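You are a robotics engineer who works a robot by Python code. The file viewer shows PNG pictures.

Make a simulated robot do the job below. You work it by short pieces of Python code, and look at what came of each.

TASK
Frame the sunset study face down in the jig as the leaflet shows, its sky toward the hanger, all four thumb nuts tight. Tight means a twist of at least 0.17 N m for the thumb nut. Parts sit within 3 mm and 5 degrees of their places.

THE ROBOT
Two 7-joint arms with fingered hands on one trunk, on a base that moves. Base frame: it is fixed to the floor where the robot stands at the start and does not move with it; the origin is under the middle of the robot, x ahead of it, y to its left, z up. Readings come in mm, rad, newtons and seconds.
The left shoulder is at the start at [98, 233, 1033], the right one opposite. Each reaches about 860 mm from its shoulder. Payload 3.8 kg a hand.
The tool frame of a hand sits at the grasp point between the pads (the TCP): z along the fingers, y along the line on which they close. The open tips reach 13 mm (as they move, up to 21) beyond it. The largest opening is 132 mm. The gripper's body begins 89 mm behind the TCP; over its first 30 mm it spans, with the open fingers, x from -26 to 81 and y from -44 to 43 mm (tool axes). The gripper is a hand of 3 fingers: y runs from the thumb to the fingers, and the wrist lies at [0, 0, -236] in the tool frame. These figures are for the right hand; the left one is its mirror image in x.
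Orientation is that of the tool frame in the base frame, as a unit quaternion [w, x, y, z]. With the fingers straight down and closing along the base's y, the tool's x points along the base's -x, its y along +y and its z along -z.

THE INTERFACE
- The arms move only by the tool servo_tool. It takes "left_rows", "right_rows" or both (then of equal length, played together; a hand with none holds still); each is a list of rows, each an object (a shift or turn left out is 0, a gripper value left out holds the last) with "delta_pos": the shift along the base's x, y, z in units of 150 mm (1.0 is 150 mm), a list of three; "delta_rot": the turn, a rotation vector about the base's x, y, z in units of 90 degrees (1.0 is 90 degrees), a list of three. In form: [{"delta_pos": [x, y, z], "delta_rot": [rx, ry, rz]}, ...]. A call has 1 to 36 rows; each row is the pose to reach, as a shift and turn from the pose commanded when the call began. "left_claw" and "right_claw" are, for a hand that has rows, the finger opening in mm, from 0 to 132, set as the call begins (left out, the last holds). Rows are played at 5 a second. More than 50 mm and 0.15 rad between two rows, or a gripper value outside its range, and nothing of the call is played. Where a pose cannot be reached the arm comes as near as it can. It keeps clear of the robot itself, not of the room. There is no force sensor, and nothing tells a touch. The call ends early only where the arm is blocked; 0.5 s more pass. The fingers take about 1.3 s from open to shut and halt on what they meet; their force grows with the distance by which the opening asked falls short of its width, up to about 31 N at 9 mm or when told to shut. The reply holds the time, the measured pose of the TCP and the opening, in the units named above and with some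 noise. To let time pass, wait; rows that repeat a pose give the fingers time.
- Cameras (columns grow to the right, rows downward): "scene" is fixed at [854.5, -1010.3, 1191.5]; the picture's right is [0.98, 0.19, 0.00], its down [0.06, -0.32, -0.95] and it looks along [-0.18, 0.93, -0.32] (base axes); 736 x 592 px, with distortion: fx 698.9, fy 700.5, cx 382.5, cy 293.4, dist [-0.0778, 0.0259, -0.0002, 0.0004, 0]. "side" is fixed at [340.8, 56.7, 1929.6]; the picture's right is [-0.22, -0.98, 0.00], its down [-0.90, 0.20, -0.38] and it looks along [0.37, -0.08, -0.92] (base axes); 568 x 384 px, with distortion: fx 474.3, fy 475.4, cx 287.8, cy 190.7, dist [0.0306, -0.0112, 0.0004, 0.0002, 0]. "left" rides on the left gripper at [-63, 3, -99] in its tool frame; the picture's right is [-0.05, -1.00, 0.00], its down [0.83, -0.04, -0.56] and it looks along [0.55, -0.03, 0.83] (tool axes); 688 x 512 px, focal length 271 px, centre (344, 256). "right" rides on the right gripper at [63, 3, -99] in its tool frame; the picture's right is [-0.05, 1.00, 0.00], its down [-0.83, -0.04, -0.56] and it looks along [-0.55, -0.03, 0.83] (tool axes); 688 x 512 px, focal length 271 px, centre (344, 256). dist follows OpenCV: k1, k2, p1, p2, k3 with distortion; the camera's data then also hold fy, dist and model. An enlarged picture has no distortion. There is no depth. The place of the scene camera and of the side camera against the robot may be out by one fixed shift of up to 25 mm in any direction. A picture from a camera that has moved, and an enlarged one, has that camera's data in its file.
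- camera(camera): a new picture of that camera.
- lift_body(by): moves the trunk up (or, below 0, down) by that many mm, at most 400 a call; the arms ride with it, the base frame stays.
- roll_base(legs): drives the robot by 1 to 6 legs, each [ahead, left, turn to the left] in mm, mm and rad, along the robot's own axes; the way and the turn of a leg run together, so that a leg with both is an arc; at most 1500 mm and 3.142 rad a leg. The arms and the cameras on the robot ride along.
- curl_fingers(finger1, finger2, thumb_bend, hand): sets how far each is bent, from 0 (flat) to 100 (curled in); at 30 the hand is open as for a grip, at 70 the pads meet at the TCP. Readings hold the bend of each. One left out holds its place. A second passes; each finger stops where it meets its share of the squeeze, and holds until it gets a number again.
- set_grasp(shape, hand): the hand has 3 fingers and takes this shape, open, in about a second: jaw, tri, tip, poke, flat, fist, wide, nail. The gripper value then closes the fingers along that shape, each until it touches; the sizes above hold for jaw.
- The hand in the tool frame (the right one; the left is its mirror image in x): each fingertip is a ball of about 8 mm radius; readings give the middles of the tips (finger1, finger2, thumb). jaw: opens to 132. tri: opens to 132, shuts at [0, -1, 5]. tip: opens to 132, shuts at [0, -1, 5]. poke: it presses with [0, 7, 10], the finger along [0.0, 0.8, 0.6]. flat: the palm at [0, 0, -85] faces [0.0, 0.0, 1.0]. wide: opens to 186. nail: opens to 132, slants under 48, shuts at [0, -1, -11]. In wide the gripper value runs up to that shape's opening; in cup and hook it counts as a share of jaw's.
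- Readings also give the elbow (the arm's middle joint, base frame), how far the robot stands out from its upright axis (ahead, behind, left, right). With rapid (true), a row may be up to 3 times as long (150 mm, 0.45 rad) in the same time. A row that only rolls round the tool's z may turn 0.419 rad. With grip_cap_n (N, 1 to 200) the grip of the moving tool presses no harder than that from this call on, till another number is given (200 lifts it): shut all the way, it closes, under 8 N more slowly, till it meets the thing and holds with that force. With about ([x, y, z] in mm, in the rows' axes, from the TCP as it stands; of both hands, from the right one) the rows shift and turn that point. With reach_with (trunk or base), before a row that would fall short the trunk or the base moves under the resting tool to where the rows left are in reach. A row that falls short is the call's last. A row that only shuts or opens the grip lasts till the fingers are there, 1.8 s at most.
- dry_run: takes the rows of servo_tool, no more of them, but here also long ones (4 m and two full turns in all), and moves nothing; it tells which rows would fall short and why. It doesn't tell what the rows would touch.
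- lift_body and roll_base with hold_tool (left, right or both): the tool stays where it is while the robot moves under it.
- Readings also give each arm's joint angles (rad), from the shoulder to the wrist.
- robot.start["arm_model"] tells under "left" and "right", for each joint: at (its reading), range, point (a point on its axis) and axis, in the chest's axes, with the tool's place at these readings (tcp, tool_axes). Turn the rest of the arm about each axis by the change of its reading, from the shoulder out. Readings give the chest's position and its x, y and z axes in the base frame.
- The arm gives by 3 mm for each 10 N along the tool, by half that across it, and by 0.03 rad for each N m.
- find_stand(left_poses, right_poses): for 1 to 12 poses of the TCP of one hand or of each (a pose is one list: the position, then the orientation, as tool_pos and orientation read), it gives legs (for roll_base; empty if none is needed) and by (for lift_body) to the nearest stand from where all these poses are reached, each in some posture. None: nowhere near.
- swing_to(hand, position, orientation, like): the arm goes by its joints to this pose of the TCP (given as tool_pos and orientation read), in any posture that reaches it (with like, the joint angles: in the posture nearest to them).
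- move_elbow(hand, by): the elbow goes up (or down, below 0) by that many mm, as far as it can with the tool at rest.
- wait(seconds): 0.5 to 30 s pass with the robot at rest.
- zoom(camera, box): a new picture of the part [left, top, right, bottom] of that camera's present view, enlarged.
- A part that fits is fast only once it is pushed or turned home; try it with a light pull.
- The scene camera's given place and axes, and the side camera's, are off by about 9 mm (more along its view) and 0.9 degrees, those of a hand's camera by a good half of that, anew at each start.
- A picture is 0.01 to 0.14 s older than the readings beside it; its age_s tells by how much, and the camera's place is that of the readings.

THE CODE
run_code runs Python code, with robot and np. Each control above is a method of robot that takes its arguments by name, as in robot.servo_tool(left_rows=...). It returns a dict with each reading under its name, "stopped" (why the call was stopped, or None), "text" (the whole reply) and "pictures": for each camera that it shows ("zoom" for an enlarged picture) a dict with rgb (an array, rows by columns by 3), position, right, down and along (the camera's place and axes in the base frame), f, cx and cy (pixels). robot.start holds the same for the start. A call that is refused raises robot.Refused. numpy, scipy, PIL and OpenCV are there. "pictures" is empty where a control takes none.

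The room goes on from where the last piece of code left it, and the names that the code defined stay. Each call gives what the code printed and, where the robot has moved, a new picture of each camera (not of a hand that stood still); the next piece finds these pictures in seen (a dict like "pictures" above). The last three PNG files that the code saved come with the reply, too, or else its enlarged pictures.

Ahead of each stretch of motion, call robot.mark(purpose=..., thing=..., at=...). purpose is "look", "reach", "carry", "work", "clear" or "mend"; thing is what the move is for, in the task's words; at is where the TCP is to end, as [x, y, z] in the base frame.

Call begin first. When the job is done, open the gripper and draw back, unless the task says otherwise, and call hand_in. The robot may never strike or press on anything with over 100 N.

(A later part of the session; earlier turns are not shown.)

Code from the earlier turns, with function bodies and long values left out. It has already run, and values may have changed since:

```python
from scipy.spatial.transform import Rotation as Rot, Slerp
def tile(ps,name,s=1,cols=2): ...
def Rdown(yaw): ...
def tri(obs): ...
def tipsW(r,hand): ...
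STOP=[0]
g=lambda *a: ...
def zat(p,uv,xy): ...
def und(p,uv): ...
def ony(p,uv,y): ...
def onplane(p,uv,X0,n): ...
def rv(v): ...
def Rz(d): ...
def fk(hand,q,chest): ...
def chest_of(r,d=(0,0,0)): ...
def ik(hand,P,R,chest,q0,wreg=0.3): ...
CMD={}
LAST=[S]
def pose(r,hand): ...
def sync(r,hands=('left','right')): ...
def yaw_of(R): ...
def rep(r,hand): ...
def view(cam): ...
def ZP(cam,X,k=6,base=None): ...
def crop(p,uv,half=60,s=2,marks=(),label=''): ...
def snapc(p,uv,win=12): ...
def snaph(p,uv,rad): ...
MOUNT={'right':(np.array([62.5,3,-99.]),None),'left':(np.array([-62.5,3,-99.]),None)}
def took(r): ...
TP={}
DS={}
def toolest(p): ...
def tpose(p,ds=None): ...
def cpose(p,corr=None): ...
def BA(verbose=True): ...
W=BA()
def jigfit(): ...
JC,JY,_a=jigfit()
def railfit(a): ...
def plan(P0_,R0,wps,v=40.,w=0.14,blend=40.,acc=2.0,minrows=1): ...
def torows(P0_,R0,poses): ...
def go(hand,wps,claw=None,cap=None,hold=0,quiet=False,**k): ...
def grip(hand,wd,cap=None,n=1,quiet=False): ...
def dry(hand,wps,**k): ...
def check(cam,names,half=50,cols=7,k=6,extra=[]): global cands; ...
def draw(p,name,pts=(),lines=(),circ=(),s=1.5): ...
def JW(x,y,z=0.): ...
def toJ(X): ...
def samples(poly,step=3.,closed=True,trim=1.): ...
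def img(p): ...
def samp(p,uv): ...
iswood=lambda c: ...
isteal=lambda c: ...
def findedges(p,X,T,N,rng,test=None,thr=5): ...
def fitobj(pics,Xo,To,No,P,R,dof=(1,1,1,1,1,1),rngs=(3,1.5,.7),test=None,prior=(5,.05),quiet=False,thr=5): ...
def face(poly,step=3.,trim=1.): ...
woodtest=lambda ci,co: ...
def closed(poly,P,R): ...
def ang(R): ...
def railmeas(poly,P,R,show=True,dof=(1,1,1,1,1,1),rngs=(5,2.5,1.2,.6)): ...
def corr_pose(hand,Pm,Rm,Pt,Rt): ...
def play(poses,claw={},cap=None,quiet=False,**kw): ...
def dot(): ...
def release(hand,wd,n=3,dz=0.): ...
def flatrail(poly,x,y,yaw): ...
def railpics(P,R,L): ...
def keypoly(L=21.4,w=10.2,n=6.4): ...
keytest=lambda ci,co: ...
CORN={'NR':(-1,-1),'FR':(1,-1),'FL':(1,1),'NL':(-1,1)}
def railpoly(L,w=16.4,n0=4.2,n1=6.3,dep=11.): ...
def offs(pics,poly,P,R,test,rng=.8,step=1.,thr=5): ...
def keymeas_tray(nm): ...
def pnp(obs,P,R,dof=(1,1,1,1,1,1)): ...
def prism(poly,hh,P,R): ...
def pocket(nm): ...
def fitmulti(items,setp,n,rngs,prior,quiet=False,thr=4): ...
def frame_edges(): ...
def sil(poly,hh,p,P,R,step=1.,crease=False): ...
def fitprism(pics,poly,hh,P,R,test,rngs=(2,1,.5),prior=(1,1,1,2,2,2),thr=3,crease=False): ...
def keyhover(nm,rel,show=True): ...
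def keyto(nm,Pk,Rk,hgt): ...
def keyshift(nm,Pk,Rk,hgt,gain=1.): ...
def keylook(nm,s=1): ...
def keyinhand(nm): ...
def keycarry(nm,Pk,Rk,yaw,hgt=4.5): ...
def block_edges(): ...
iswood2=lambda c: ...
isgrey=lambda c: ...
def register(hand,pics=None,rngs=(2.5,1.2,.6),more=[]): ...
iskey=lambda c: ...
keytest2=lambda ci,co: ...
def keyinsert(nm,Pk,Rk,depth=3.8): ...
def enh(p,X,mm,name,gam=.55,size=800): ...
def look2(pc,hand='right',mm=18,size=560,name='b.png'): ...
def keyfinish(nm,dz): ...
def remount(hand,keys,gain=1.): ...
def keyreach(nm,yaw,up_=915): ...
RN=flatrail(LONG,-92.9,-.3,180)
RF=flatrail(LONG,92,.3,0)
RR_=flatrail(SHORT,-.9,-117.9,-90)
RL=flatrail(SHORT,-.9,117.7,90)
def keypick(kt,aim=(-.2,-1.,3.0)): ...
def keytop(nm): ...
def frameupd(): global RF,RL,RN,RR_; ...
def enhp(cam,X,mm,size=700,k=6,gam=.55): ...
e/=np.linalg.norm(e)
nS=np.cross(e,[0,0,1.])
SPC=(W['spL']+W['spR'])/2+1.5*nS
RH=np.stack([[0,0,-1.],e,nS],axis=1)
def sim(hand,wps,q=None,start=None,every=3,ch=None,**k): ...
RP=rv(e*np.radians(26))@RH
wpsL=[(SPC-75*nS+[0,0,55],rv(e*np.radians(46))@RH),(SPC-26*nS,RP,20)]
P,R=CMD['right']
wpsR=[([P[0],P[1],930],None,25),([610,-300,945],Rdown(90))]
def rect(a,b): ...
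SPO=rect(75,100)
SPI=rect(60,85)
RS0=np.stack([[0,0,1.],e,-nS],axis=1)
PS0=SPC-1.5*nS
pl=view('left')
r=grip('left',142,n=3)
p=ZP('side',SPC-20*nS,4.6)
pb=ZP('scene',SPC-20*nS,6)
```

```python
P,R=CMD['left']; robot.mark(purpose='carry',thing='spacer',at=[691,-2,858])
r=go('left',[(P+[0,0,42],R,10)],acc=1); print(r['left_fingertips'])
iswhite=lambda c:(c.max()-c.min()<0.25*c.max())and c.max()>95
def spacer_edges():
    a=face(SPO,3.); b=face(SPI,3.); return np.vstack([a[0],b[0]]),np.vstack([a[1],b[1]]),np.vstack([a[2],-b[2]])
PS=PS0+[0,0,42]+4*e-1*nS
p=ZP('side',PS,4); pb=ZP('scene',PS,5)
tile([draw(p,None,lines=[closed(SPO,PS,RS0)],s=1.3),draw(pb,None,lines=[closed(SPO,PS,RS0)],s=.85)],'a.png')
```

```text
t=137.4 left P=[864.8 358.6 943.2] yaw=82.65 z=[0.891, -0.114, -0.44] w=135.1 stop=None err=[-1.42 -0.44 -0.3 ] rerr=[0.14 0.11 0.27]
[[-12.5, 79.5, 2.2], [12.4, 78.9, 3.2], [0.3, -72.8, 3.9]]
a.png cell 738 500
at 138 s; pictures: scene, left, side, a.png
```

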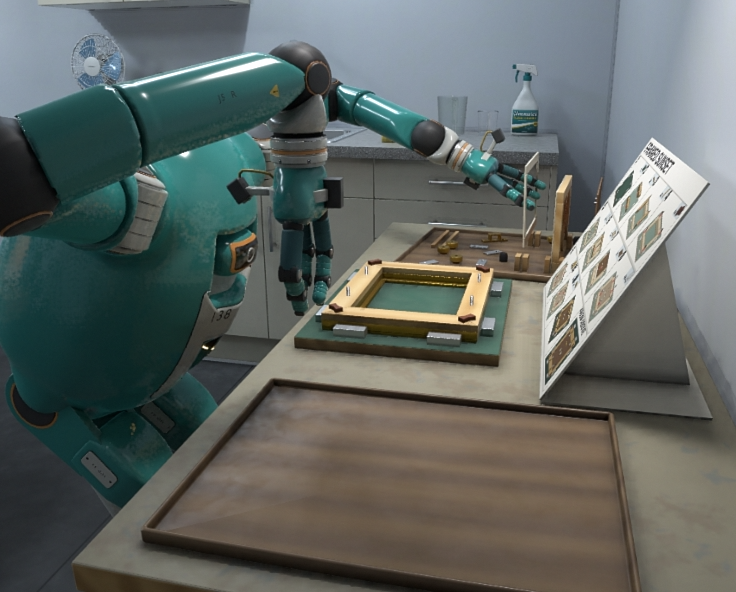

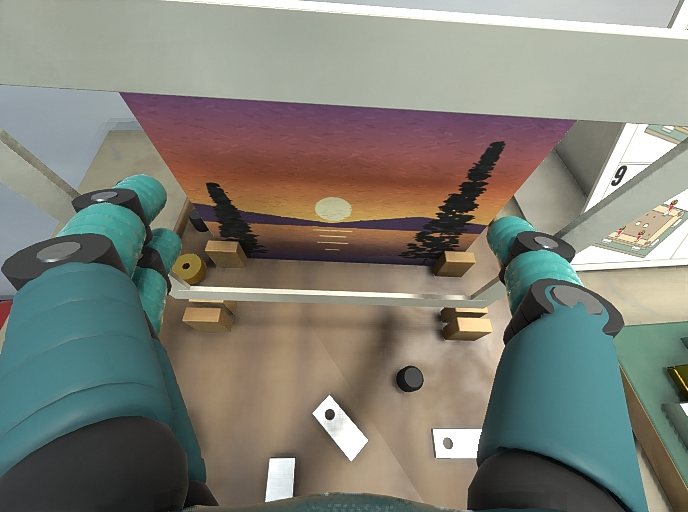

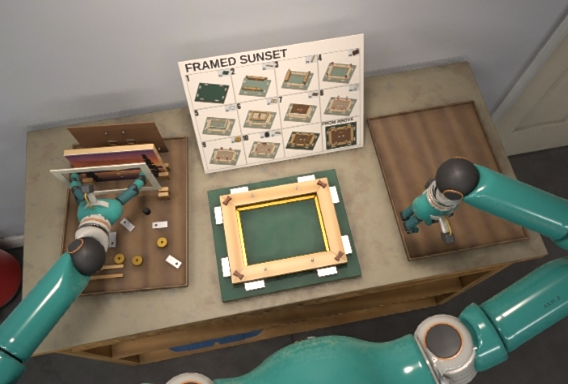

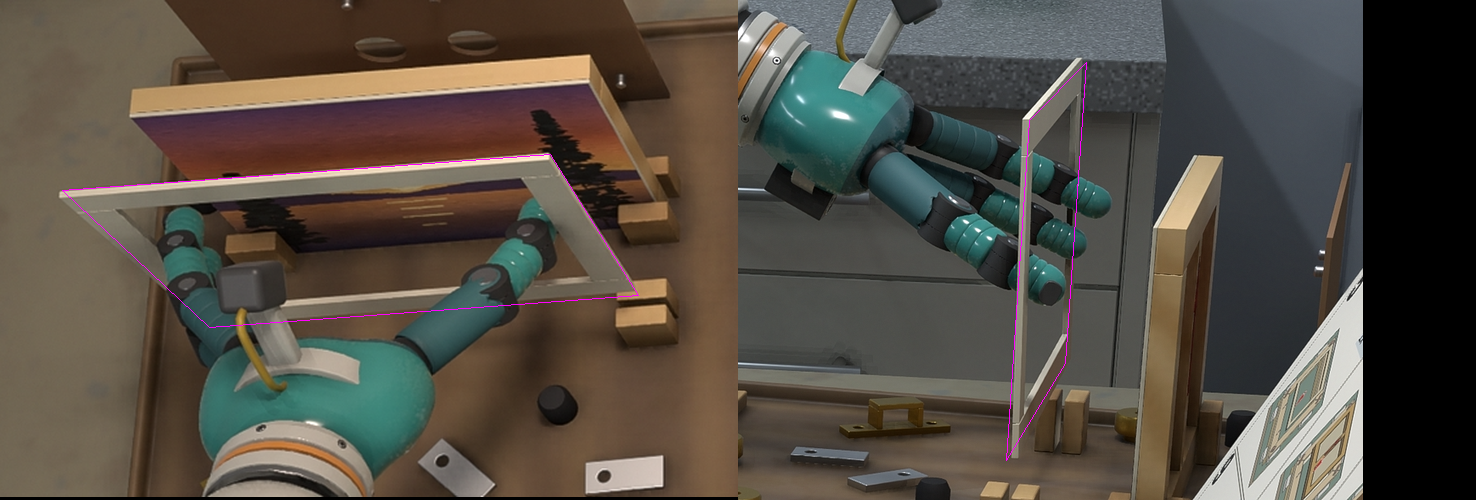

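```python
def opening():
    x=(toJ(RN[0])[0]+toJ(RF[0])[0])/2; y=(toJ(RL[0])[1]+toJ(RR_[0])[1])/2; return x,y
OX,OY=opening(); print(OX,OY,toJ(RF[0])[0]-toJ(RN[0])[0]-32.9,toJ(RL[0])[1]-toJ(RR_[0])[1]-32.9)
RS=rv(-e*np.radians(.9))@RS0
Pn,Rn=corr_pose('left',PS,RS,JW(OX,OY,874),Rz(JY)); P,R=CMD['left']
sl=Slerp([0,1],Rot.from_matrix([R,Rn]))
wps=[(P-75*nS+[0,-15,12],sl(.18).as_matrix(),25),([Pn[0]+25,170,940],sl(.75).as_matrix()),(Pn+[0,0,45],Rn),(Pn,Rn,15)]
dry('left',wps,blend=35); sim('left',wps,every=6,blend=35)
```

```text
-0.34391302498112 -0.21250742819579216 151.9031642591791 202.618208971595
18 every row is in reach
left fingertips at the last pose, as now bent (base frame): [[703.0, 74.0, 861.0], [682.0, 76.0, 872.0], [687.0, -78.0, 865.0]]
0 [ 1.78  1.94 -1.32  2.17 -2.39  0.55 -0.37] 0.0 [ 403.61  541.65 1113.45]
6 [ 2.08  1.64 -1.14  2.14 -1.48  1.47 -0.63] 0.0 [ 493.91  509.48 1117.18]
12 [ 2.21  0.86 -1.27  1.57 -1.04  1.8  -0.32] 0.0 [ 651.91  319.81 1103.08]
17 [ 2.14  0.65 -1.32  1.4  -1.03  1.77 -0.33] 0.0 [ 668.53  261.79 1066.7 ]
at 138 s; pictures: scene, side
```

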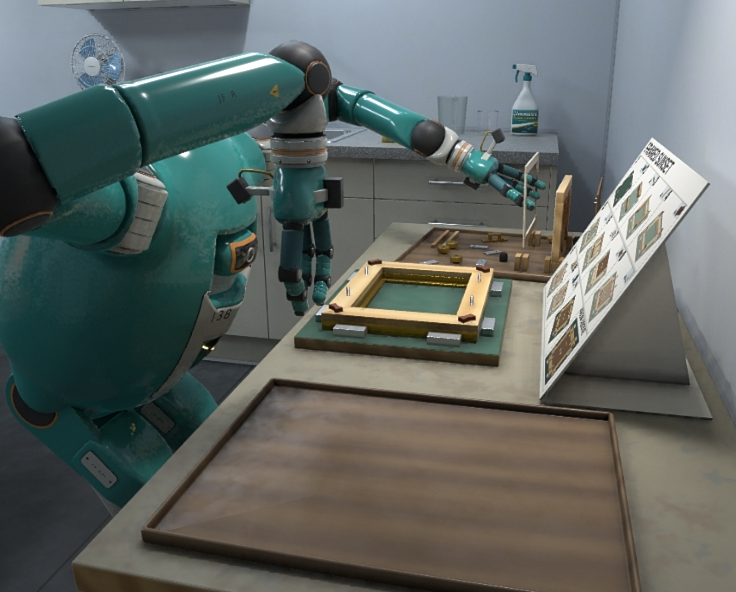

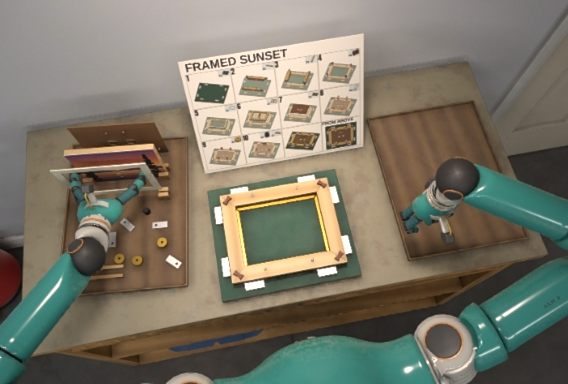

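```python
r=go('left',wps,blend=35,v=32,w=.11); print(r['left_fingertips'])
def spacer_meas(P,R,rngs=(4,2,1,.5),dof=(1,1,1,1,1,1),show=True):
    pics=[ZP('scene',P+Rz(JY)@[sx*45,0,0],5.5) for sx in(-1,1)]+[ZP('side',P+Rz(JY)@[0,sy*55,0],4.4) for sy in(-1,1)]
    P,R=fitobj(pics,*spacer_edges(),P,R,dof=dof,rngs=rngs,test=lambda a,b:iswhite(a) and not isteal(b) and (not iswhite(b) or a.sum()>b.sum()+40))
    print('spacer',toJ(P)-[OX,OY,0],ang(R)-[JY,0,0])
    if show: tile([draw(p,None,lines=[closed(SPO,P,R),closed(SPI,P,R)],s=1) for p in (pics[0],pics[2],pics[3])],'a.png',cols=3,s=.85)
    return P,R
PS,RS=spacer_meas(JW(OX,OY,874),Rz(JY))
```

```text
t=143.3 left P=[690.6  -5.4 869.5] yaw=88.56 z=[-0.455, 0.013, -0.89] w=136.5 stop=None err=[-1.31 -1.21  0.51] rerr=[0.13 0.17 0.11]
[[-12.5, 79.5, 2.2], [12.3, 79.6, 1.6], [-0.5, -72.2, 4.4]]
fit scene:253/0.11 scene:237/0.12 side:297/0.17 side:300/0.17
spacer [  1.35   0.72 874.63] [-0.15  4.84 -0.22]
a.png cell 625 500
at 144 s; pictures: scene, left, side, a.png
```

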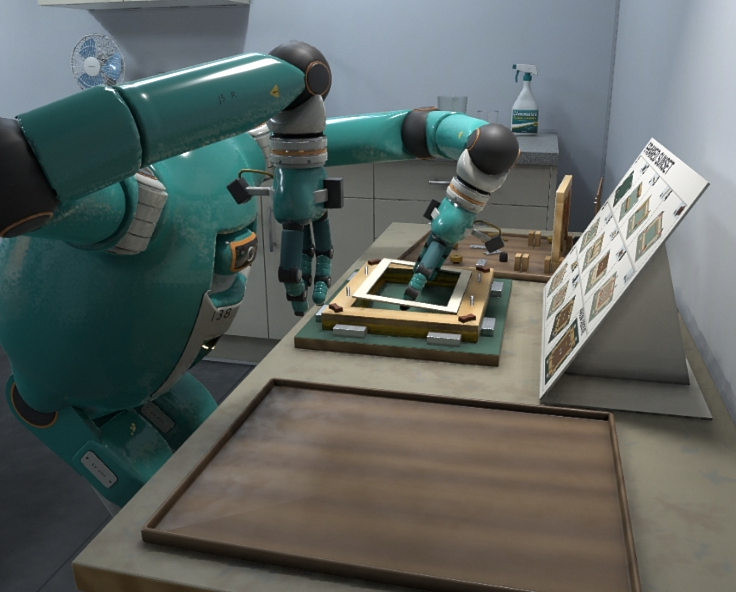

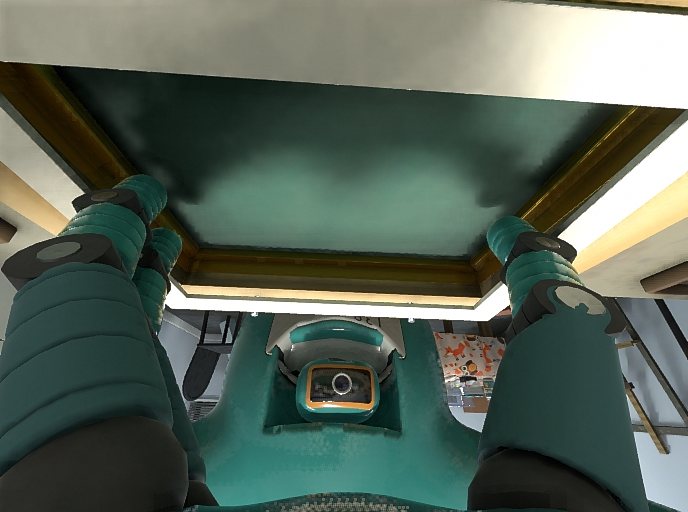

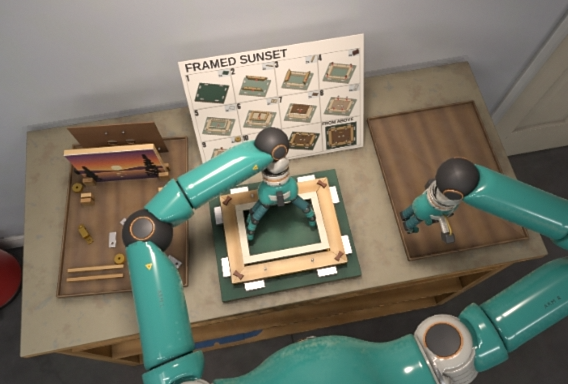

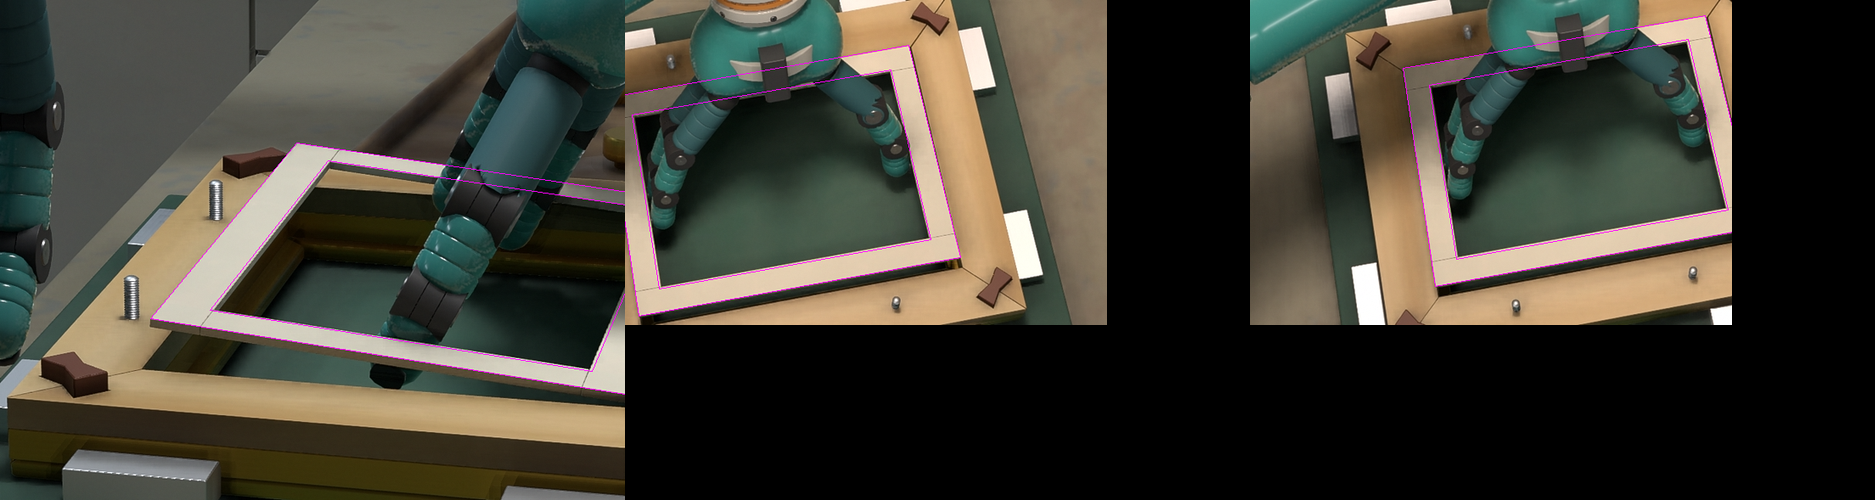

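```python
SPI=rect(59,84); PS,RS=spacer_meas(PS,RS,rngs=(1.5,.8,.5),show=False)
Pn,Rn=corr_pose('left',PS,RS,JW(OX,OY,870.5),Rz(JY))
r=go('left',[(Pn,Rn,4)],w=.03,acc=1); print(r['left_fingertips'])
PS,RS=spacer_meas(JW(OX,OY,870.5),Rz(JY),rngs=(3,1.5,.8,.5),show=False)
print(offs([ZP('side',PS+Rz(JY)@[0,sy*55,0],4.4) for sy in(-1,1)],SPO,PS,RS,lambda a,b:iswhite(a) and not isteal(b) and not iswhite(b),step=3)); print(tipsW(r,'left')); dot()
```

```text
fit scene:262/0.04 scene:253/0.05 side:307/0.04 side:306/0.06
spacer [  1.33   0.72 874.69] [-0.14  4.83 -0.24]
t=145.0 left P=[689.7  -4.2 865. ] yaw=88.43 z=[-0.373, 0.005, -0.928] w=134.5 stop=None err=[-1.35  0.7   0.23] rerr=[-0.2  -0.16 -0.16]
[[-12.5, 79.5, 2.2], [13.0, 79.3, 3.0], [0.5, -73.2, 3.8]]
fit scene:163/0.27 scene:143/0.14 side:258/0.06 side:236/0.06
spacer [  0.96   0.68 869.75] [-0.41 13.79  0.66]
[ 1.34 -0.04  0.06  0.02]
[[702.66  74.94 857.87]
 [678.7   75.44 866.64]
 [685.81 -77.34 862.05]]
at 147 s; pictures: scene, left, side, dot.png
```

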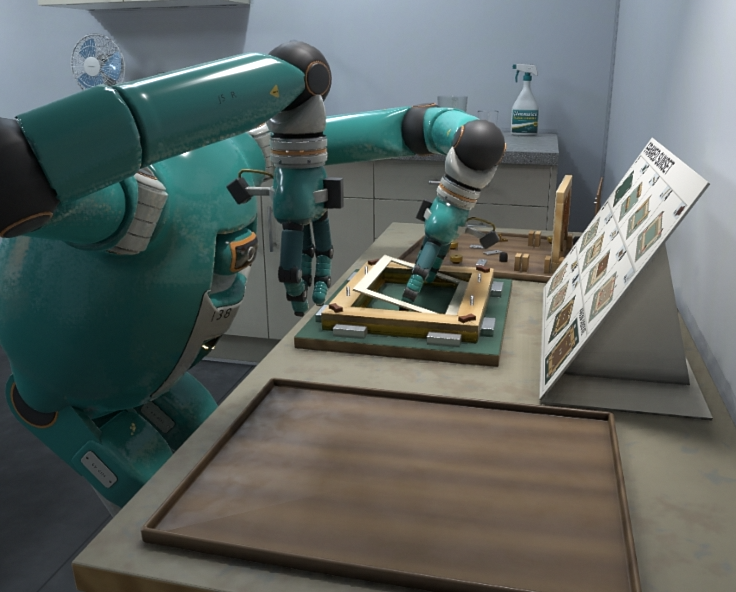

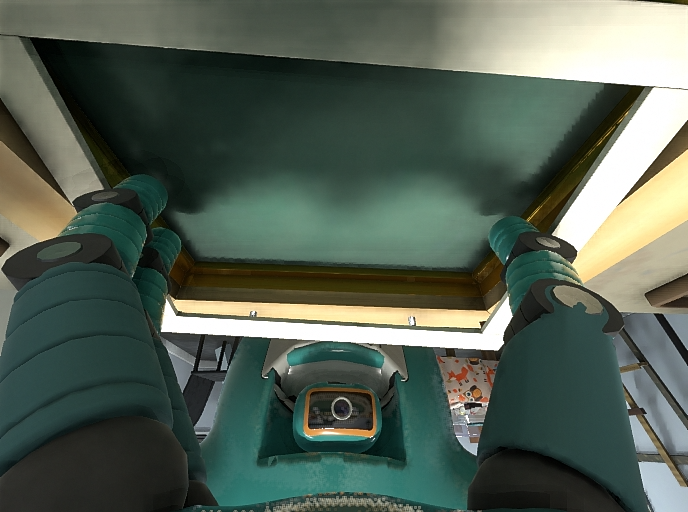

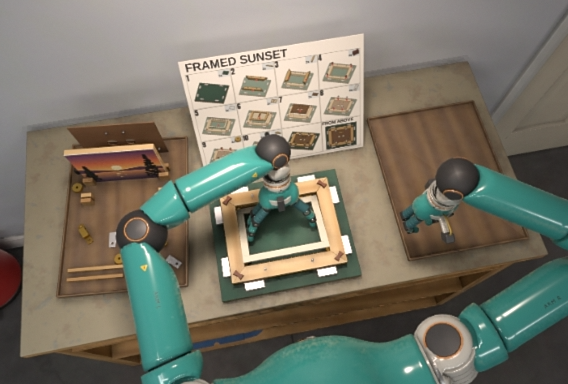

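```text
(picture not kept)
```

```python
PS,RS=spacer_meas(PS,RS,rngs=(4,2,1,.5),show=True)
print([toJ(PS+RS@c)-[OX,OY,0] for c in SPO])
```

```text
fit scene:230/0.06 scene:147/0.06 side:260/0.03 side:239/0.02
spacer [  0.32   0.7  869.62] [-0.54 14.85  0.87]
a.png cell 625 500
[array([ 72.46, -99.96, 852.61]), array([ 73.08,  99.98, 847.84]), array([-71.82, 101.35, 886.63]), array([-72.43, -98.59, 891.4 ])]
at 147 s; pictures: a.png
```

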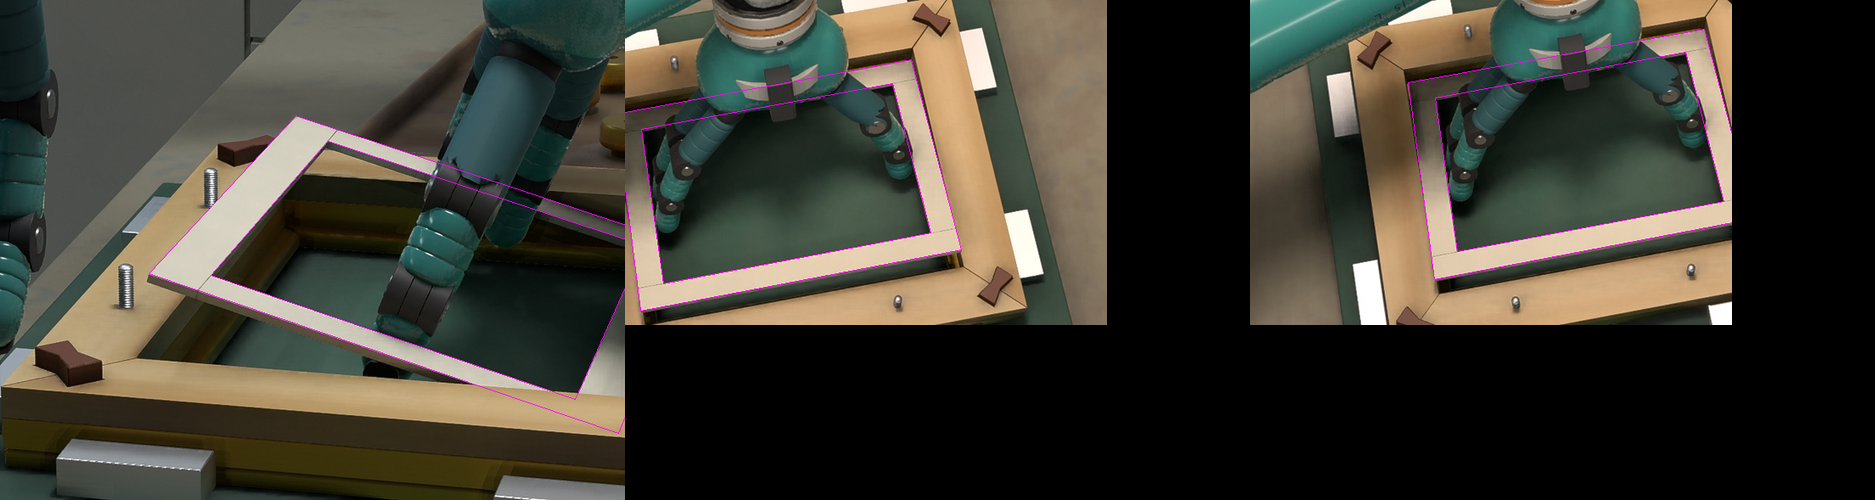

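```python
P,R=CMD['left']; D=Rz(.2)@rv(-Rz(JY)@np.array([0,np.radians(10),0])); C=PS+Rz(JY)@np.array([.5,-.8,-12.])
Pn=C+D@(P-PS); Rn=D@R
r=go('left',[(Pn,Rn,3)],w=.04,acc=1); print(tipsW(r,'left'))
PS,RS=spacer_meas(C,rv(Rz(JY)@np.array([0,np.radians(6.5),0]))@Rz(JY),rngs=(4,2,1,.5),show=True)
print([toJ(PS+RS@c)-[OX,OY,0] for c in SPO])
```

```text
t=148.2 left P=[691.7  -3.  853. ] yaw=88.52 z=[-0.209, 0.003, -0.978] w=134.1 stop=None err=[-0.69  2.73  0.25] rerr=[-0.02 -0.   -0.25]
[[705.25  74.26 846.03]
 [680.57  74.91 852.53]
 [690.   -79.89 851.21]]
fit scene:194/0.09 scene:144/0.19 side:298/0.04 side:279/0.05
spacer [  1.09   0.14 858.13] [-0.12  4.98  0.73]
a.png cell 625 500
[array([  75.74, -100.  ,  853.16]), array([ 75.88,  99.97, 850.11]), array([-73.55, 100.28, 863.11]), array([-73.7 , -99.7 , 866.15])]
at 149 s; pictures: scene, left, side, a.png
```

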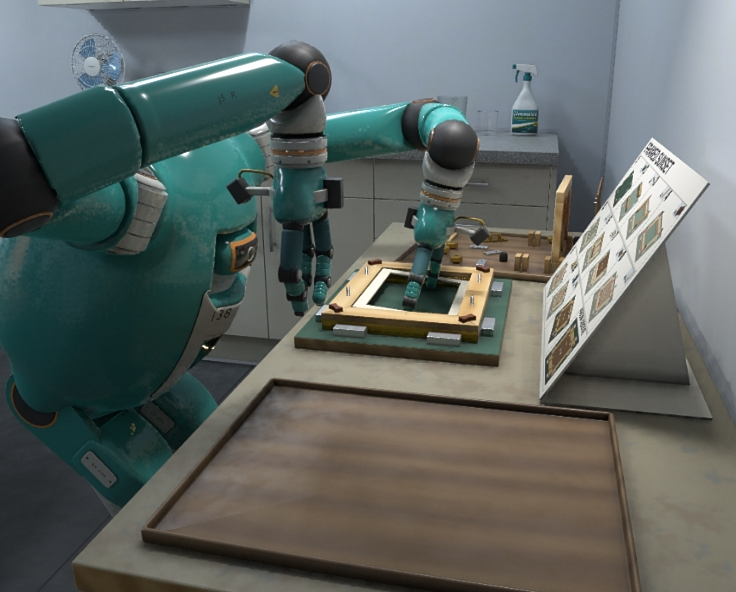

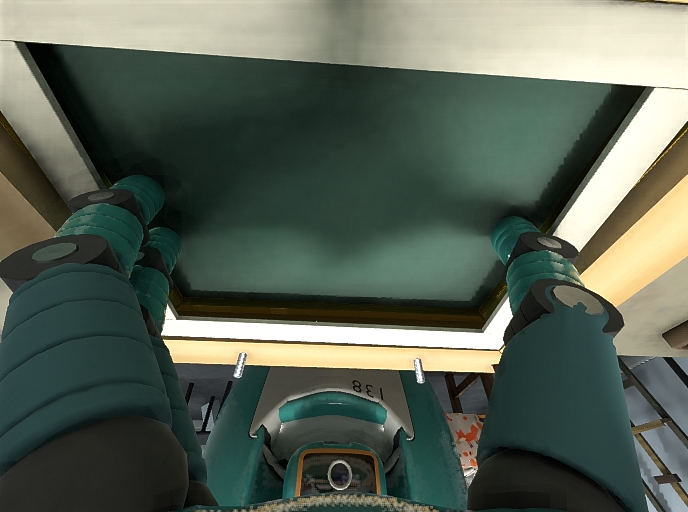

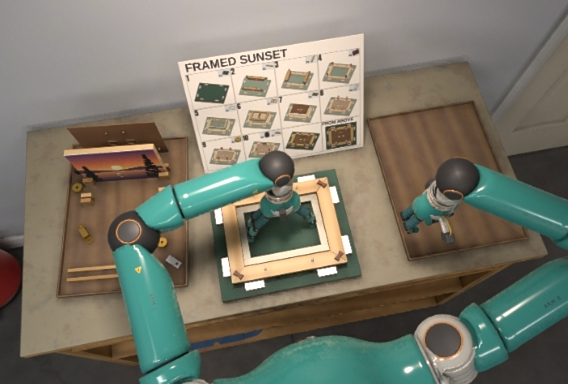

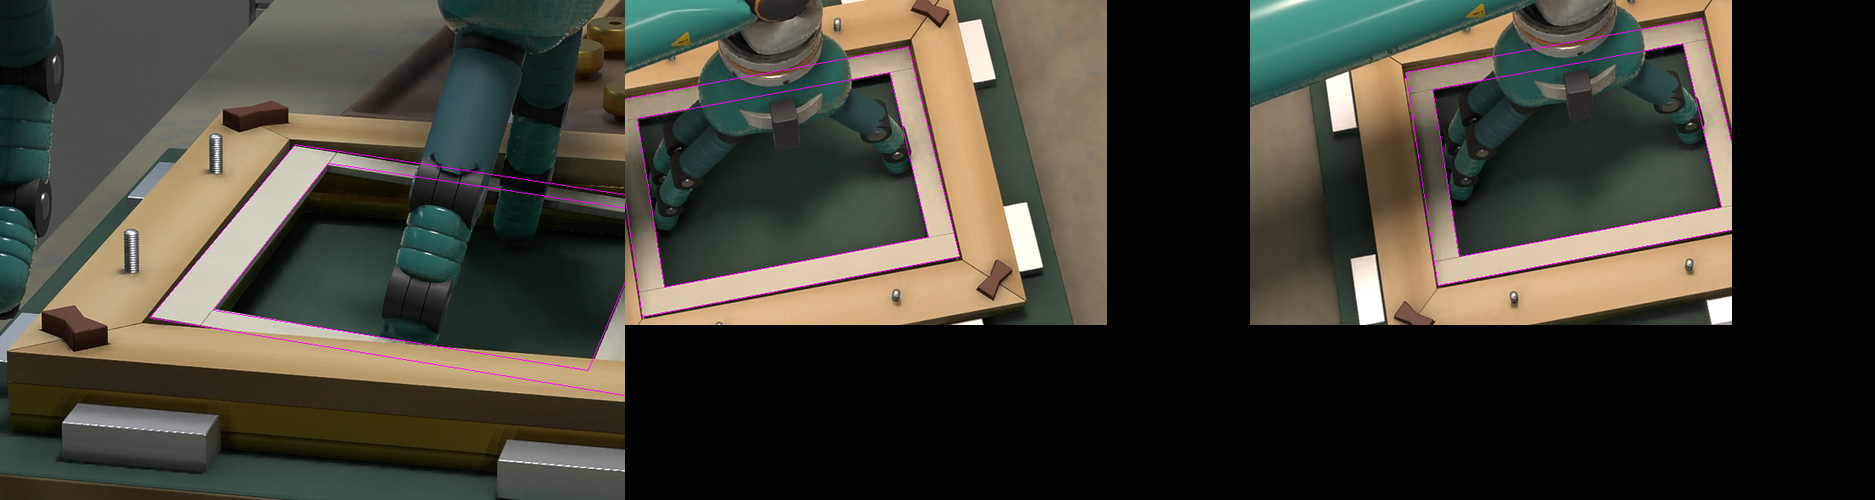

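```python
robot.mark(purpose='clear',thing='spacer',at=[692,-3,930])
r=release('left',95,n=4,dz=1.)
PS,RS=spacer_meas(JW(OX,OY,847.8),Rz(JY),rngs=(3,1.5,.8,.5),show=False); dot()
print(r['robot x, y, heading'],r['chest position'],r['trunk travel left (down, up)'])
def chest_at(x,y,th,dz=0):
    c,Cx=chest_of(LAST[0]); D=Rz(th); return np.array([x,y,dz])+D@(c-[249.5,0,0]),D@Cx
ec=W['cvLf']+W['cvLb']-W['cvRf']-W['cvRb']; ec[2]=0; ec/=np.linalg.norm(ec); nc=np.cross(ec,[0,0,1.]); CVT=(W['cvLf']+W['cvLb']+W['cvRf']+W['cvRb'])/4
eb=W['bdL']-W['bdR']; eb[2]=0; eb/=np.linalg.norm(eb); nb=np.cross(eb,[0,0,1.]); BDT=(W['bdL']+W['bdR'])/2+1.5*nb
yc=np.degrees(np.arctan2(nc[1],nc[0])); yb=np.degrees(np.arctan2(nb[1],nb[0])); print(CVT,yc,BDT,yb)
for st in [(250,100,-15),(250,130,-20),(250,60,-20)]:
    ch=chest_at(*st); print(st)
    for nm,P_,yw in [('cv',CVT+[0,0,-5],yc+180),('cv up',CVT+[0,0,35],yc+180),('bd',BDT-55*eb+[0,0,-5],yb+180),('bd+',BDT+55*eb+[0,0,-5],yb+180),('bump2',(960,470,840),170),('clip1',(669,257,830),140),('nut2',(695,345,840),90),('studNR',(598,-55,880),90),('studFR',(783,-60,880),90),('studNL',(601,55,880),90)]:
        q,er=ik('left',np.array(P_,float),Rdown(yw),ch,np.array([2.1,1.3,-1.1,1.5,-1.5,1.8,0])); print(' ',nm,q,round(er,1),fk('left',q,ch)[2][3])
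```

```text
open 86.9
fit scene:142/0.05 scene:125/0.07 side:223/0.03 side:215/0.03
spacer [  0.8    0.66 847.7 ] [ 0.05  0.04 -0.06]
[251.1, -1.8, -0.002] [299.4, 0.3, 1027.8] [-330.0, 152.0]
[922.6  349.51 975.8 ] -7.405216816704494 [987.43 340.31 975.9 ] -7.467261100308697
(250, 100, -15)
  cv [ 2.08  1.4  -1.14  1.18 -1.48  1.9   0.43] 0.0 [ 668.81  472.69 1108.04]
  cv up [ 2.18  1.36 -1.14  1.08 -1.5   1.99  0.39] 0.0 [ 672.83  458.41 1124.  ]
  bd [ 2.19  1.07 -1.2   0.72 -1.59  1.89  0.29] 0.0 [ 709.96  373.25 1114.05]
  bd+ [ 2.24  1.06 -1.27  0.31 -1.67  1.87 -0.12] 0.0 [ 709.08  367.05 1122.66]
  bump2 [ 1.8   1.43 -1.19  0.92 -1.48  1.62  0.01] 0.0 [ 662.54  495.46 1059.28]
  clip1 [ 1.86  1.7  -1.21  2.44 -1.39  1.45  0.75] 0.0 [ 604.8   547.41 1097.08]
  nut2 [ 1.9   1.98 -1.34  2.34 -1.34  1.4  -0.51] 0.0 [ 526.43  588.17 1119.92]
  studNR [ 2.19  0.57 -1.18  1.88 -1.41  1.68  0.5 ] 0.0 [ 714.33  218.01 1079.64]
  studFR [ 2.15  0.6  -1.19  1.3  -1.52  1.73 -0.12] 0.0 [ 718.16  228.03 1068.73]
  studNL [ 2.12  0.9  -1.14  2.24 -1.33  1.65  0.52] 0.0 [ 723.32  326.05 1085.01]
(250, 130, -20)
  cv [ 2.05  1.51 -1.14  1.29 -1.43  1.89  0.52] 0.0 [ 680.63  495.45 1109.39]
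  cv up [ 2.14  1.47 -1.12  1.2  -1.46  1.99  0.49] 0.0 [ 685.39  482.12 1122.45]
  bd [ 2.15  1.2  -1.17  0.88 -1.56  1.9   0.41] 0.0 [ 723.56  404.71 1110.53]
  bd+ [ 2.14  1.29 -1.2   0.69 -1.62  1.9   0.11] 0.0 [ 713.33  432.61 1112.94]
  bump2 [ 1.75  1.58 -1.22  1.08 -1.41  1.57  0.11] 0.0 [ 666.27  525.81 1071.09]
  clip1 [ 1.87  1.73 -1.22  2.48 -1.39  1.44  0.85] 0.0 [ 633.62  551.85 1101.16]
  nut2 [ 1.93  2.05 -1.37  2.41 -1.34  1.39 -0.42] 0.0 [ 547.68  601.   1123.31]
  studNR [ 2.18  0.59 -1.19  1.86 -1.41  1.68  0.54] 0.0 [ 725.05  213.07 1078.87]
  studFR [ 2.14  0.64 -1.19  1.31 -1.52  1.73 -0.07] 0.0 [ 731.78  230.69 1068.29]
  studNL [ 2.12  0.91 -1.14  2.23 -1.33  1.65  0.59] 0.0 [ 741.13  317.35 1085.63]
(250, 60, -20)
  cv [ 2.02  1.62 -1.14  1.23 -1.44  1.89  0.35] 0.0 [ 659.03  452.75 1110.8 ]
  cv up [ 2.12  1.57 -1.12  1.14 -1.49  2.    0.32] 0.0 [ 666.42  439.34 1121.79]
  bd [ 2.12  1.32 -1.17  0.88 -1.57  1.9   0.28] 0.0 [ 710.7   370.91 1109.84]
  bd+ [ 2.17  1.31 -1.24  0.47 -1.67  1.89 -0.13] 0.0 [ 710.78  365.81 1117.54]
  bump2 [ 1.72  1.6  -1.22  0.9  -1.39  1.58 -0.1 ] 0.0 [ 661.14  462.06 1069.35]
  clip1 [ 1.9   2.02 -1.35  2.51 -1.37  1.36  0.57] 0.0 [ 555.24  527.75 1122.57]
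  nut2 [ 2.    2.26 -1.52  2.35 -1.35  1.39 -0.7 ] 0.0 [ 483.75  551.36 1123.68]
  studNR [ 2.14  0.79 -1.16  2.11 -1.36  1.66  0.59] 0.0 [ 739.05  206.54 1082.99]
  studFR [ 2.07  0.86 -1.17  1.57 -1.48  1.73 -0.03] 0.0 [ 743.27  232.22 1066.74]
  studNL [ 2.08  1.15 -1.1   2.42 -1.27  1.62  0.54] 0.0 [ 730.46  323.51 1092.75]
at 151 s; pictures: scene, left, side, dot.png
```

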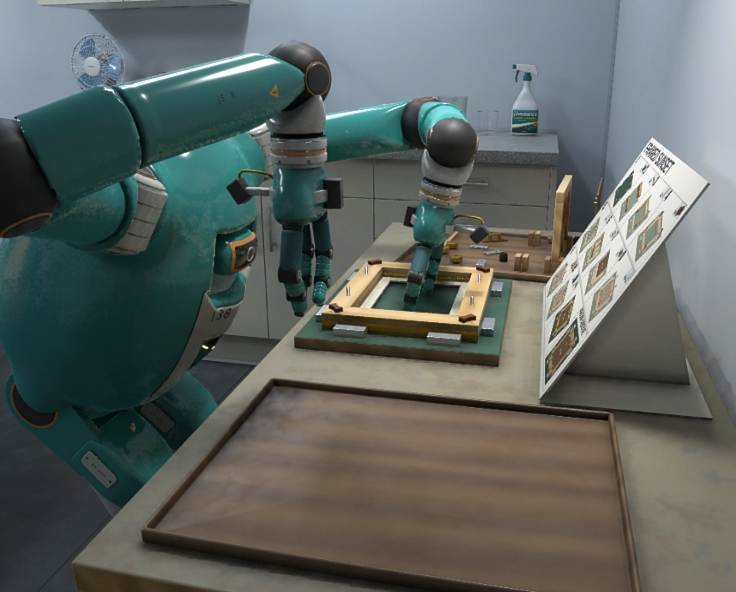

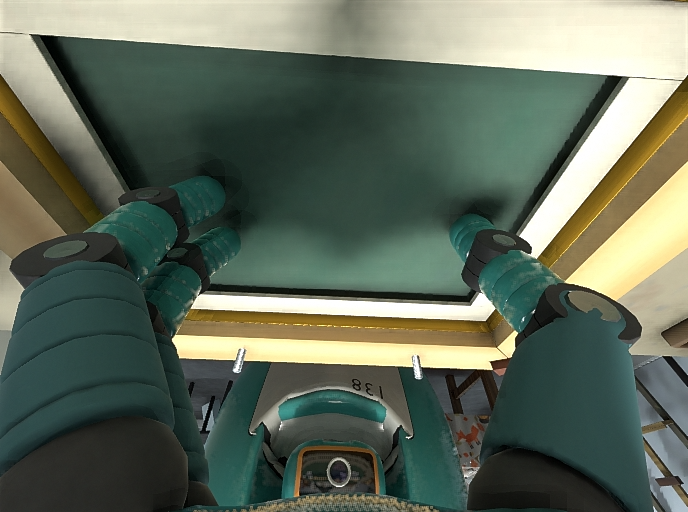

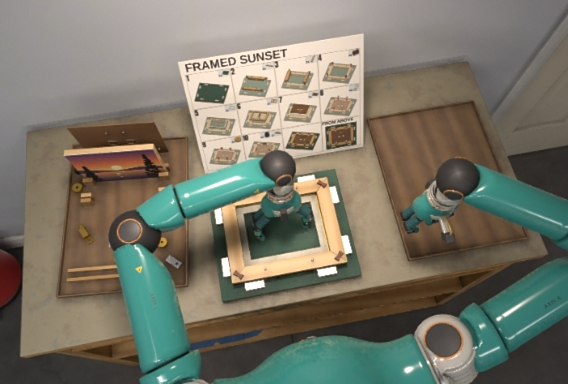

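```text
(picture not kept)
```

```python
ST=(250,130,-20); ch=chest_at(*ST,dz=0)
def objR(T,U): T=np.array(T,float);U=np.array(U,float); return np.stack([T,np.cross(U,T),U],axis=1)
RC0=objR([0,0,1],nc); RB0=objR([0,0,1],-nb)
CVC=CVT+[0,0,-75]; BDC=BDT+[0,0,-75]
def hand_from(Pg,Rg,P0_,R0,P1,R1): D=R1@R0.T; return P1+D@(Pg-P0_),D@Rg
for nm,C0,R0,Pg,Rg in (('cv',CVC,RC0,CVT+[0,0,-6],Rdown(yc+180)),('bd',BDC,RB0,BDT-55*eb+[0,0,-6],Rdown(yb+180))):
  for psi,tilt in ((90,0),(110,0),(90,30)):
    T=np.array([np.cos(np.radians(psi))*np.cos(np.radians(tilt)),np.sin(np.radians(psi))*np.cos(np.radians(tilt)),np.sin(np.radians(tilt))]); U=np.array([-np.cos(np.radians(psi))*np.sin(np.radians(tilt)),-np.sin(np.radians(psi))*np.sin(np.radians(tilt)),np.cos(np.radians(tilt))])
    R1=objR(T,U); C1=np.array([690,10,950.]); Ph,Rh=hand_from(Pg,Rg,C0,R0,C1,R1)
    q,er=ik('left',Pg,Rg,ch,np.array([2.1,1.3,-1.1,1.5,-1.5,1.8,0]))
    sl=Slerp([0,1],Rot.from_matrix([Rg,Rh]))
    print(nm,psi,tilt); sim('left',[(Pg+[0,0,38],Rg),([780,300,1010],sl(.3).as_matrix()),(Ph,Rh)],q=q,start=(Pg,Rg),ch=ch,every=7)
for yw in (90,180,200):
    q,er=ik('right',np.array([690,10,960.]),Rdown(yw),ch,np.array([2.1,.6,-1.1,1.5,1.6,-1.8,0])); print(yw,q,er,fk('right',q,ch)[2][3])
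```

```text
cv 90 0
0 [ 2.07  1.5  -1.13  1.27 -1.44  1.91  0.51] 0.0 [ 681.56  492.95 1112.06]
7 [ 2.09  2.19 -1.2   2.24 -1.    1.05  0.31] 0.0 [ 501.12  616.44 1126.6 ]
14 [ 2.87  2.12 -2.57  2.45 -0.01  0.23 -1.59] 0.7 [ 544.36  612.18 1068.62]
17 [ 2.53  1.72 -2.5   2.38  1.13  0.63 -2.94] 0.0 [ 627.24  548.83 1126.1 ]
cv 110 0
0 [ 2.07  1.5  -1.13  1.27 -1.44  1.91  0.51] 0.0 [ 681.61  492.81 1112.21]
7 [ 2.11  2.24 -1.19  2.44 -1.23  0.91  0.58] 0.0 [ 487.5   620.24 1124.95]
14 [ 0.15  2.57 -0.14  2.51  1.73  0.98 -3.  ] 50.5 [ 587.82  455.76 1249.43]
15 [ 0.14  2.57 -0.12  2.51  1.72  0.98 -3.  ] 54.3 [ 589.24  454.72 1248.79]
cv 90 30
0 [ 2.07  1.5  -1.13  1.27 -1.44  1.91  0.51] 0.0 [ 681.55  492.98 1112.03]
7 [ 2.06  2.01 -1.07  2.17 -1.03  1.27  0.34] 0.0 [ 555.1   595.42 1130.  ]
14 [ 1.96  1.82 -1.2   2.4  -0.98  0.5  -0.31] 0.0 [ 609.78  566.95 1115.73]
15 [ 1.95  1.81 -1.21  2.4  -0.98  0.48 -0.35] 0.0 [ 614.8   563.7  1113.89]
bd 90 0
0 [ 2.17  1.19 -1.18  0.86 -1.57  1.92  0.4 ] 0.0 [ 723.52  400.95 1114.93]
7 [ 1.95  1.78 -1.1   1.62 -0.67  1.7   1.2 ] 0.0 [ 621.57  558.02 1114.48]
14 [ 1.66  1.83 -1.28  1.99  0.06  0.84  1.21] 0.0 [ 607.31  574.45 1096.66]
18 [ 1.44  1.72 -1.21  2.2   0.75  0.5   0.68] 0.0 [ 627.51  565.83 1063.49]
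bd 110 0
0 [ 2.17  1.19 -1.18  0.86 -1.57  1.92  0.4 ] 0.0 [ 723.52  400.89 1115.  ]
7 [ 1.92  1.89 -1.1   1.72 -0.66  1.56  1.22] 0.0 [ 592.32  577.52 1120.63]
14 [ 1.81  2.07 -1.47  2.26  0.13  0.57  1.09] 0.0 [ 542.94  603.07 1123.19]
19 [ 2.54  1.76 -2.57  2.51  1.75  0.67 -0.42] 7.9 [ 617.78  558.76 1120.66]
bd 90 30
0 [ 2.17  1.19 -1.18  0.86 -1.57  1.92  0.4 ] 0.0 [ 723.52  401.05 1114.82]
7 [ 2.03  1.75 -1.07  1.71 -0.85  1.74  1.41] 0.0 [ 626.2   552.09 1120.29]
14 [ 1.91  1.77 -1.16  2.06 -0.66  0.87  2.19] 0.0 [ 622.93  558.29 1110.28]
17 [ 1.93  1.74 -1.22  2.2  -0.83  0.56  2.57] 0.0 [ 632.19  551.37 1106.94]
90 [ 2.2   0.59 -0.99  1.59  1.73 -1.92 -0.38] 0.00021829907220685498 [ 558.79 -237.42 1091.51]
180 [ 2.17  0.56 -0.94  1.59  1.69 -1.96 -1.95] 0.0011337320559919775 [ 562.05 -233.93 1079.69]
200 [ 2.16  0.56 -0.93  1.59  1.68 -1.97 -2.3 ] 0.0013393559638037698 [ 562.55 -233.3  1077.8 ]
at 151 s; pictures: none, as the robot has not moved
```

```python
P,R=CMD['left']
r=go('left',[(P+[0,0,60],R,25),([720,110,990],Rdown(130))],claw=60,blend=30)
robot.mark(purpose='reach',thing='sunset study',at=[float(a) for a in CVT])
def roll(leg):
    r=took(robot.roll_base(legs=[leg])); print(r['stopped'],r['robot x, y, heading'],r['chest position'],r['text'].split('\n')[-1])
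    for hd in MOUNT: CMD[hd]=tpose(view(hd)); print(hd,CMD[hd][0],yaw_of(CMD[hd][1]))
    return r
r=roll([-22,129,-0.349])
r=took(robot.set_grasp(shape='jaw',hand='left')); rep(r,'left')
```

```text
t=153.6 left P=[719.4 107.7 989.5] yaw=129.88 z=[0.003, -0.001, -1.0] w=59.9 stop=None err=[-0.6 -2.3 -0.5] rerr=[-0.07 -0.15 -0.12]
None [248.3, 129.7, -0.341] [297.0, 114.7, 1031.6] chest axes: [[0.8105, -0.29, -0.5089], [0.3368, 0.9416, -0.0002], [0.4792, -0.1712, 0.8608]]
right [ 489.91 -272.33  946.61] 70.50300757979272
left [730.36  76.22 990.58] 110.19448250480409
t=156.7 left P=[730.5  75.7 990.6] yaw=110.15 z=[0.002, -0.002, -1.0] w=130.8 stop=None err=[ 0.14 -0.52  0.02] rerr=[ 0.   -0.05 -0.05]
at 157 s; pictures: scene, right, left, side
```

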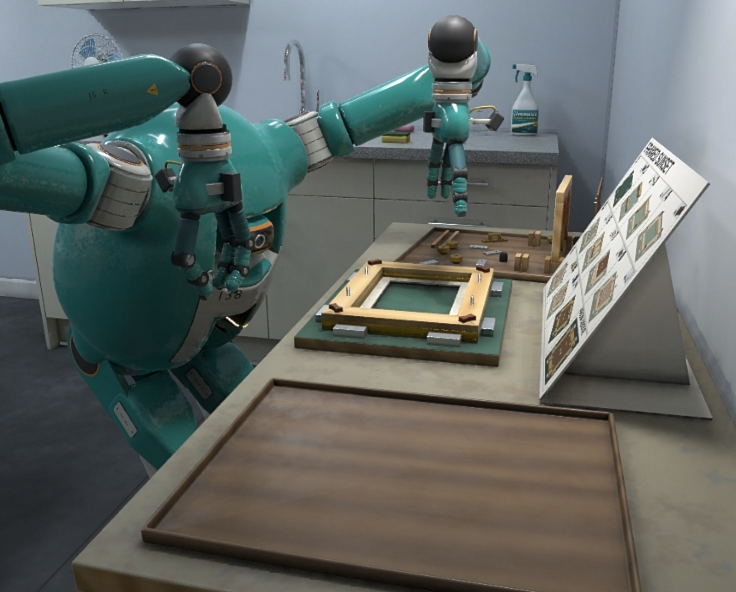

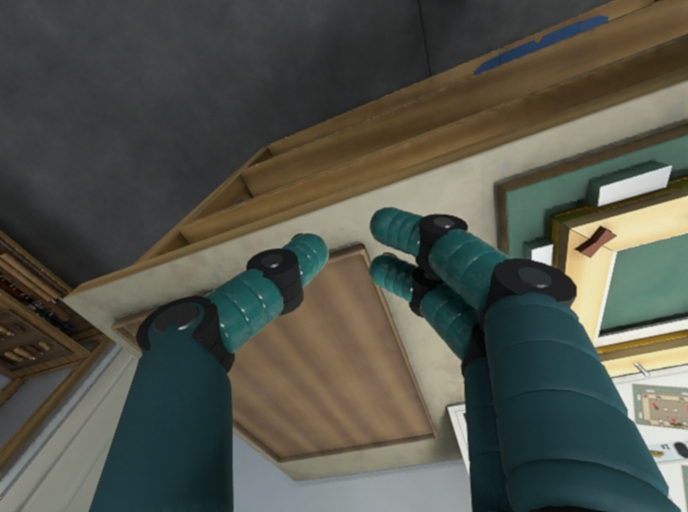

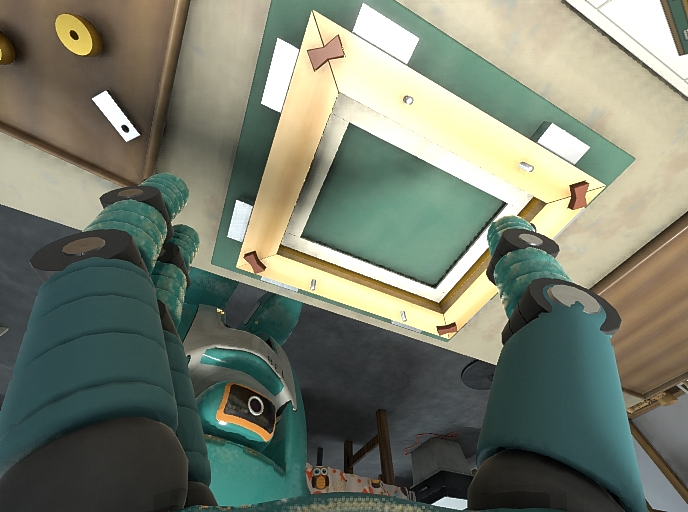

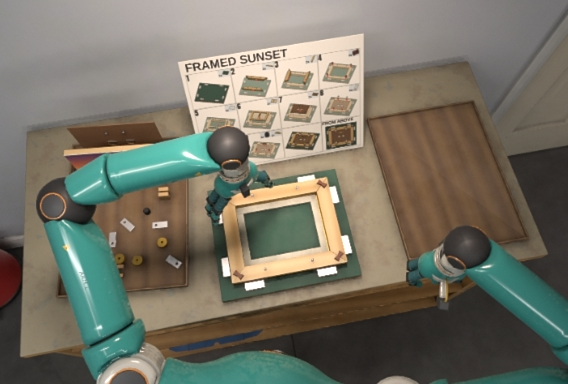

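```python
iswood2=lambda c:(c[0]>c[1]*1.04 or c[0]>235)and(c[1]>c[2]*1.12)and(c[0]>70)
register('left'); REGL=[('left',STOP[0])]; print('tool frame',DS[REGL[0]][:3]@TP[REGL[0]][1])
RG=Rdown(yc+180)
wps=[([850,290,1010],Rdown(160)),(CVT+[0,0,24],RG,25)]
dry('left',wps)
r=go('left',wps,claw=34); print(r['left_fingertips'],r['left_joint angles'],r['chest position'])
pl=view('left'); CVO=rect(75,100)
draw(pl,'a.png',lines=prism(CVO,14,CVC+7*nc,RC0)+[closed(CVO,BDC-1.5*nb,RB0)],s=1.3);
```

```text
fit left:167/0.10 left:207/0.22 left:75/0.04 left:190/0.14 left:81/0.06 left:68/0.08 left:87/0.41 left:28/0.34 left:8/0.53 left:1/0.17 x [-0.89 -0.02 -1.13 -0.05 -0.33  0.  ]
tool frame [0.84 0.29 1.13]
12 every row is in reach
left fingertips at the last pose, as now bent (base frame): [[851.0, 370.0, 993.0], [847.0, 347.0, 993.0], [995.0, 339.0, 994.0]]
t=159.6 left P=[ 921.   347.8 1000.5] yaw=172.46 z=[-0.003, -0.003, -1.0] w=33.5 stop=None err=[-1.6  -1.71  0.7 ] rerr=[-0.15  0.17 -0.14]
[[-12.3, 24.7, 4.8], [12.2, 24.8, 4.2], [-0.2, -25.9, 4.3]] [2.311, 1.496, -1.443, 1.232, -1.335, 1.859, 0.485] [296.7, 115.6, 1030.7]
at 160 s; pictures: scene, left, side, a.png
```

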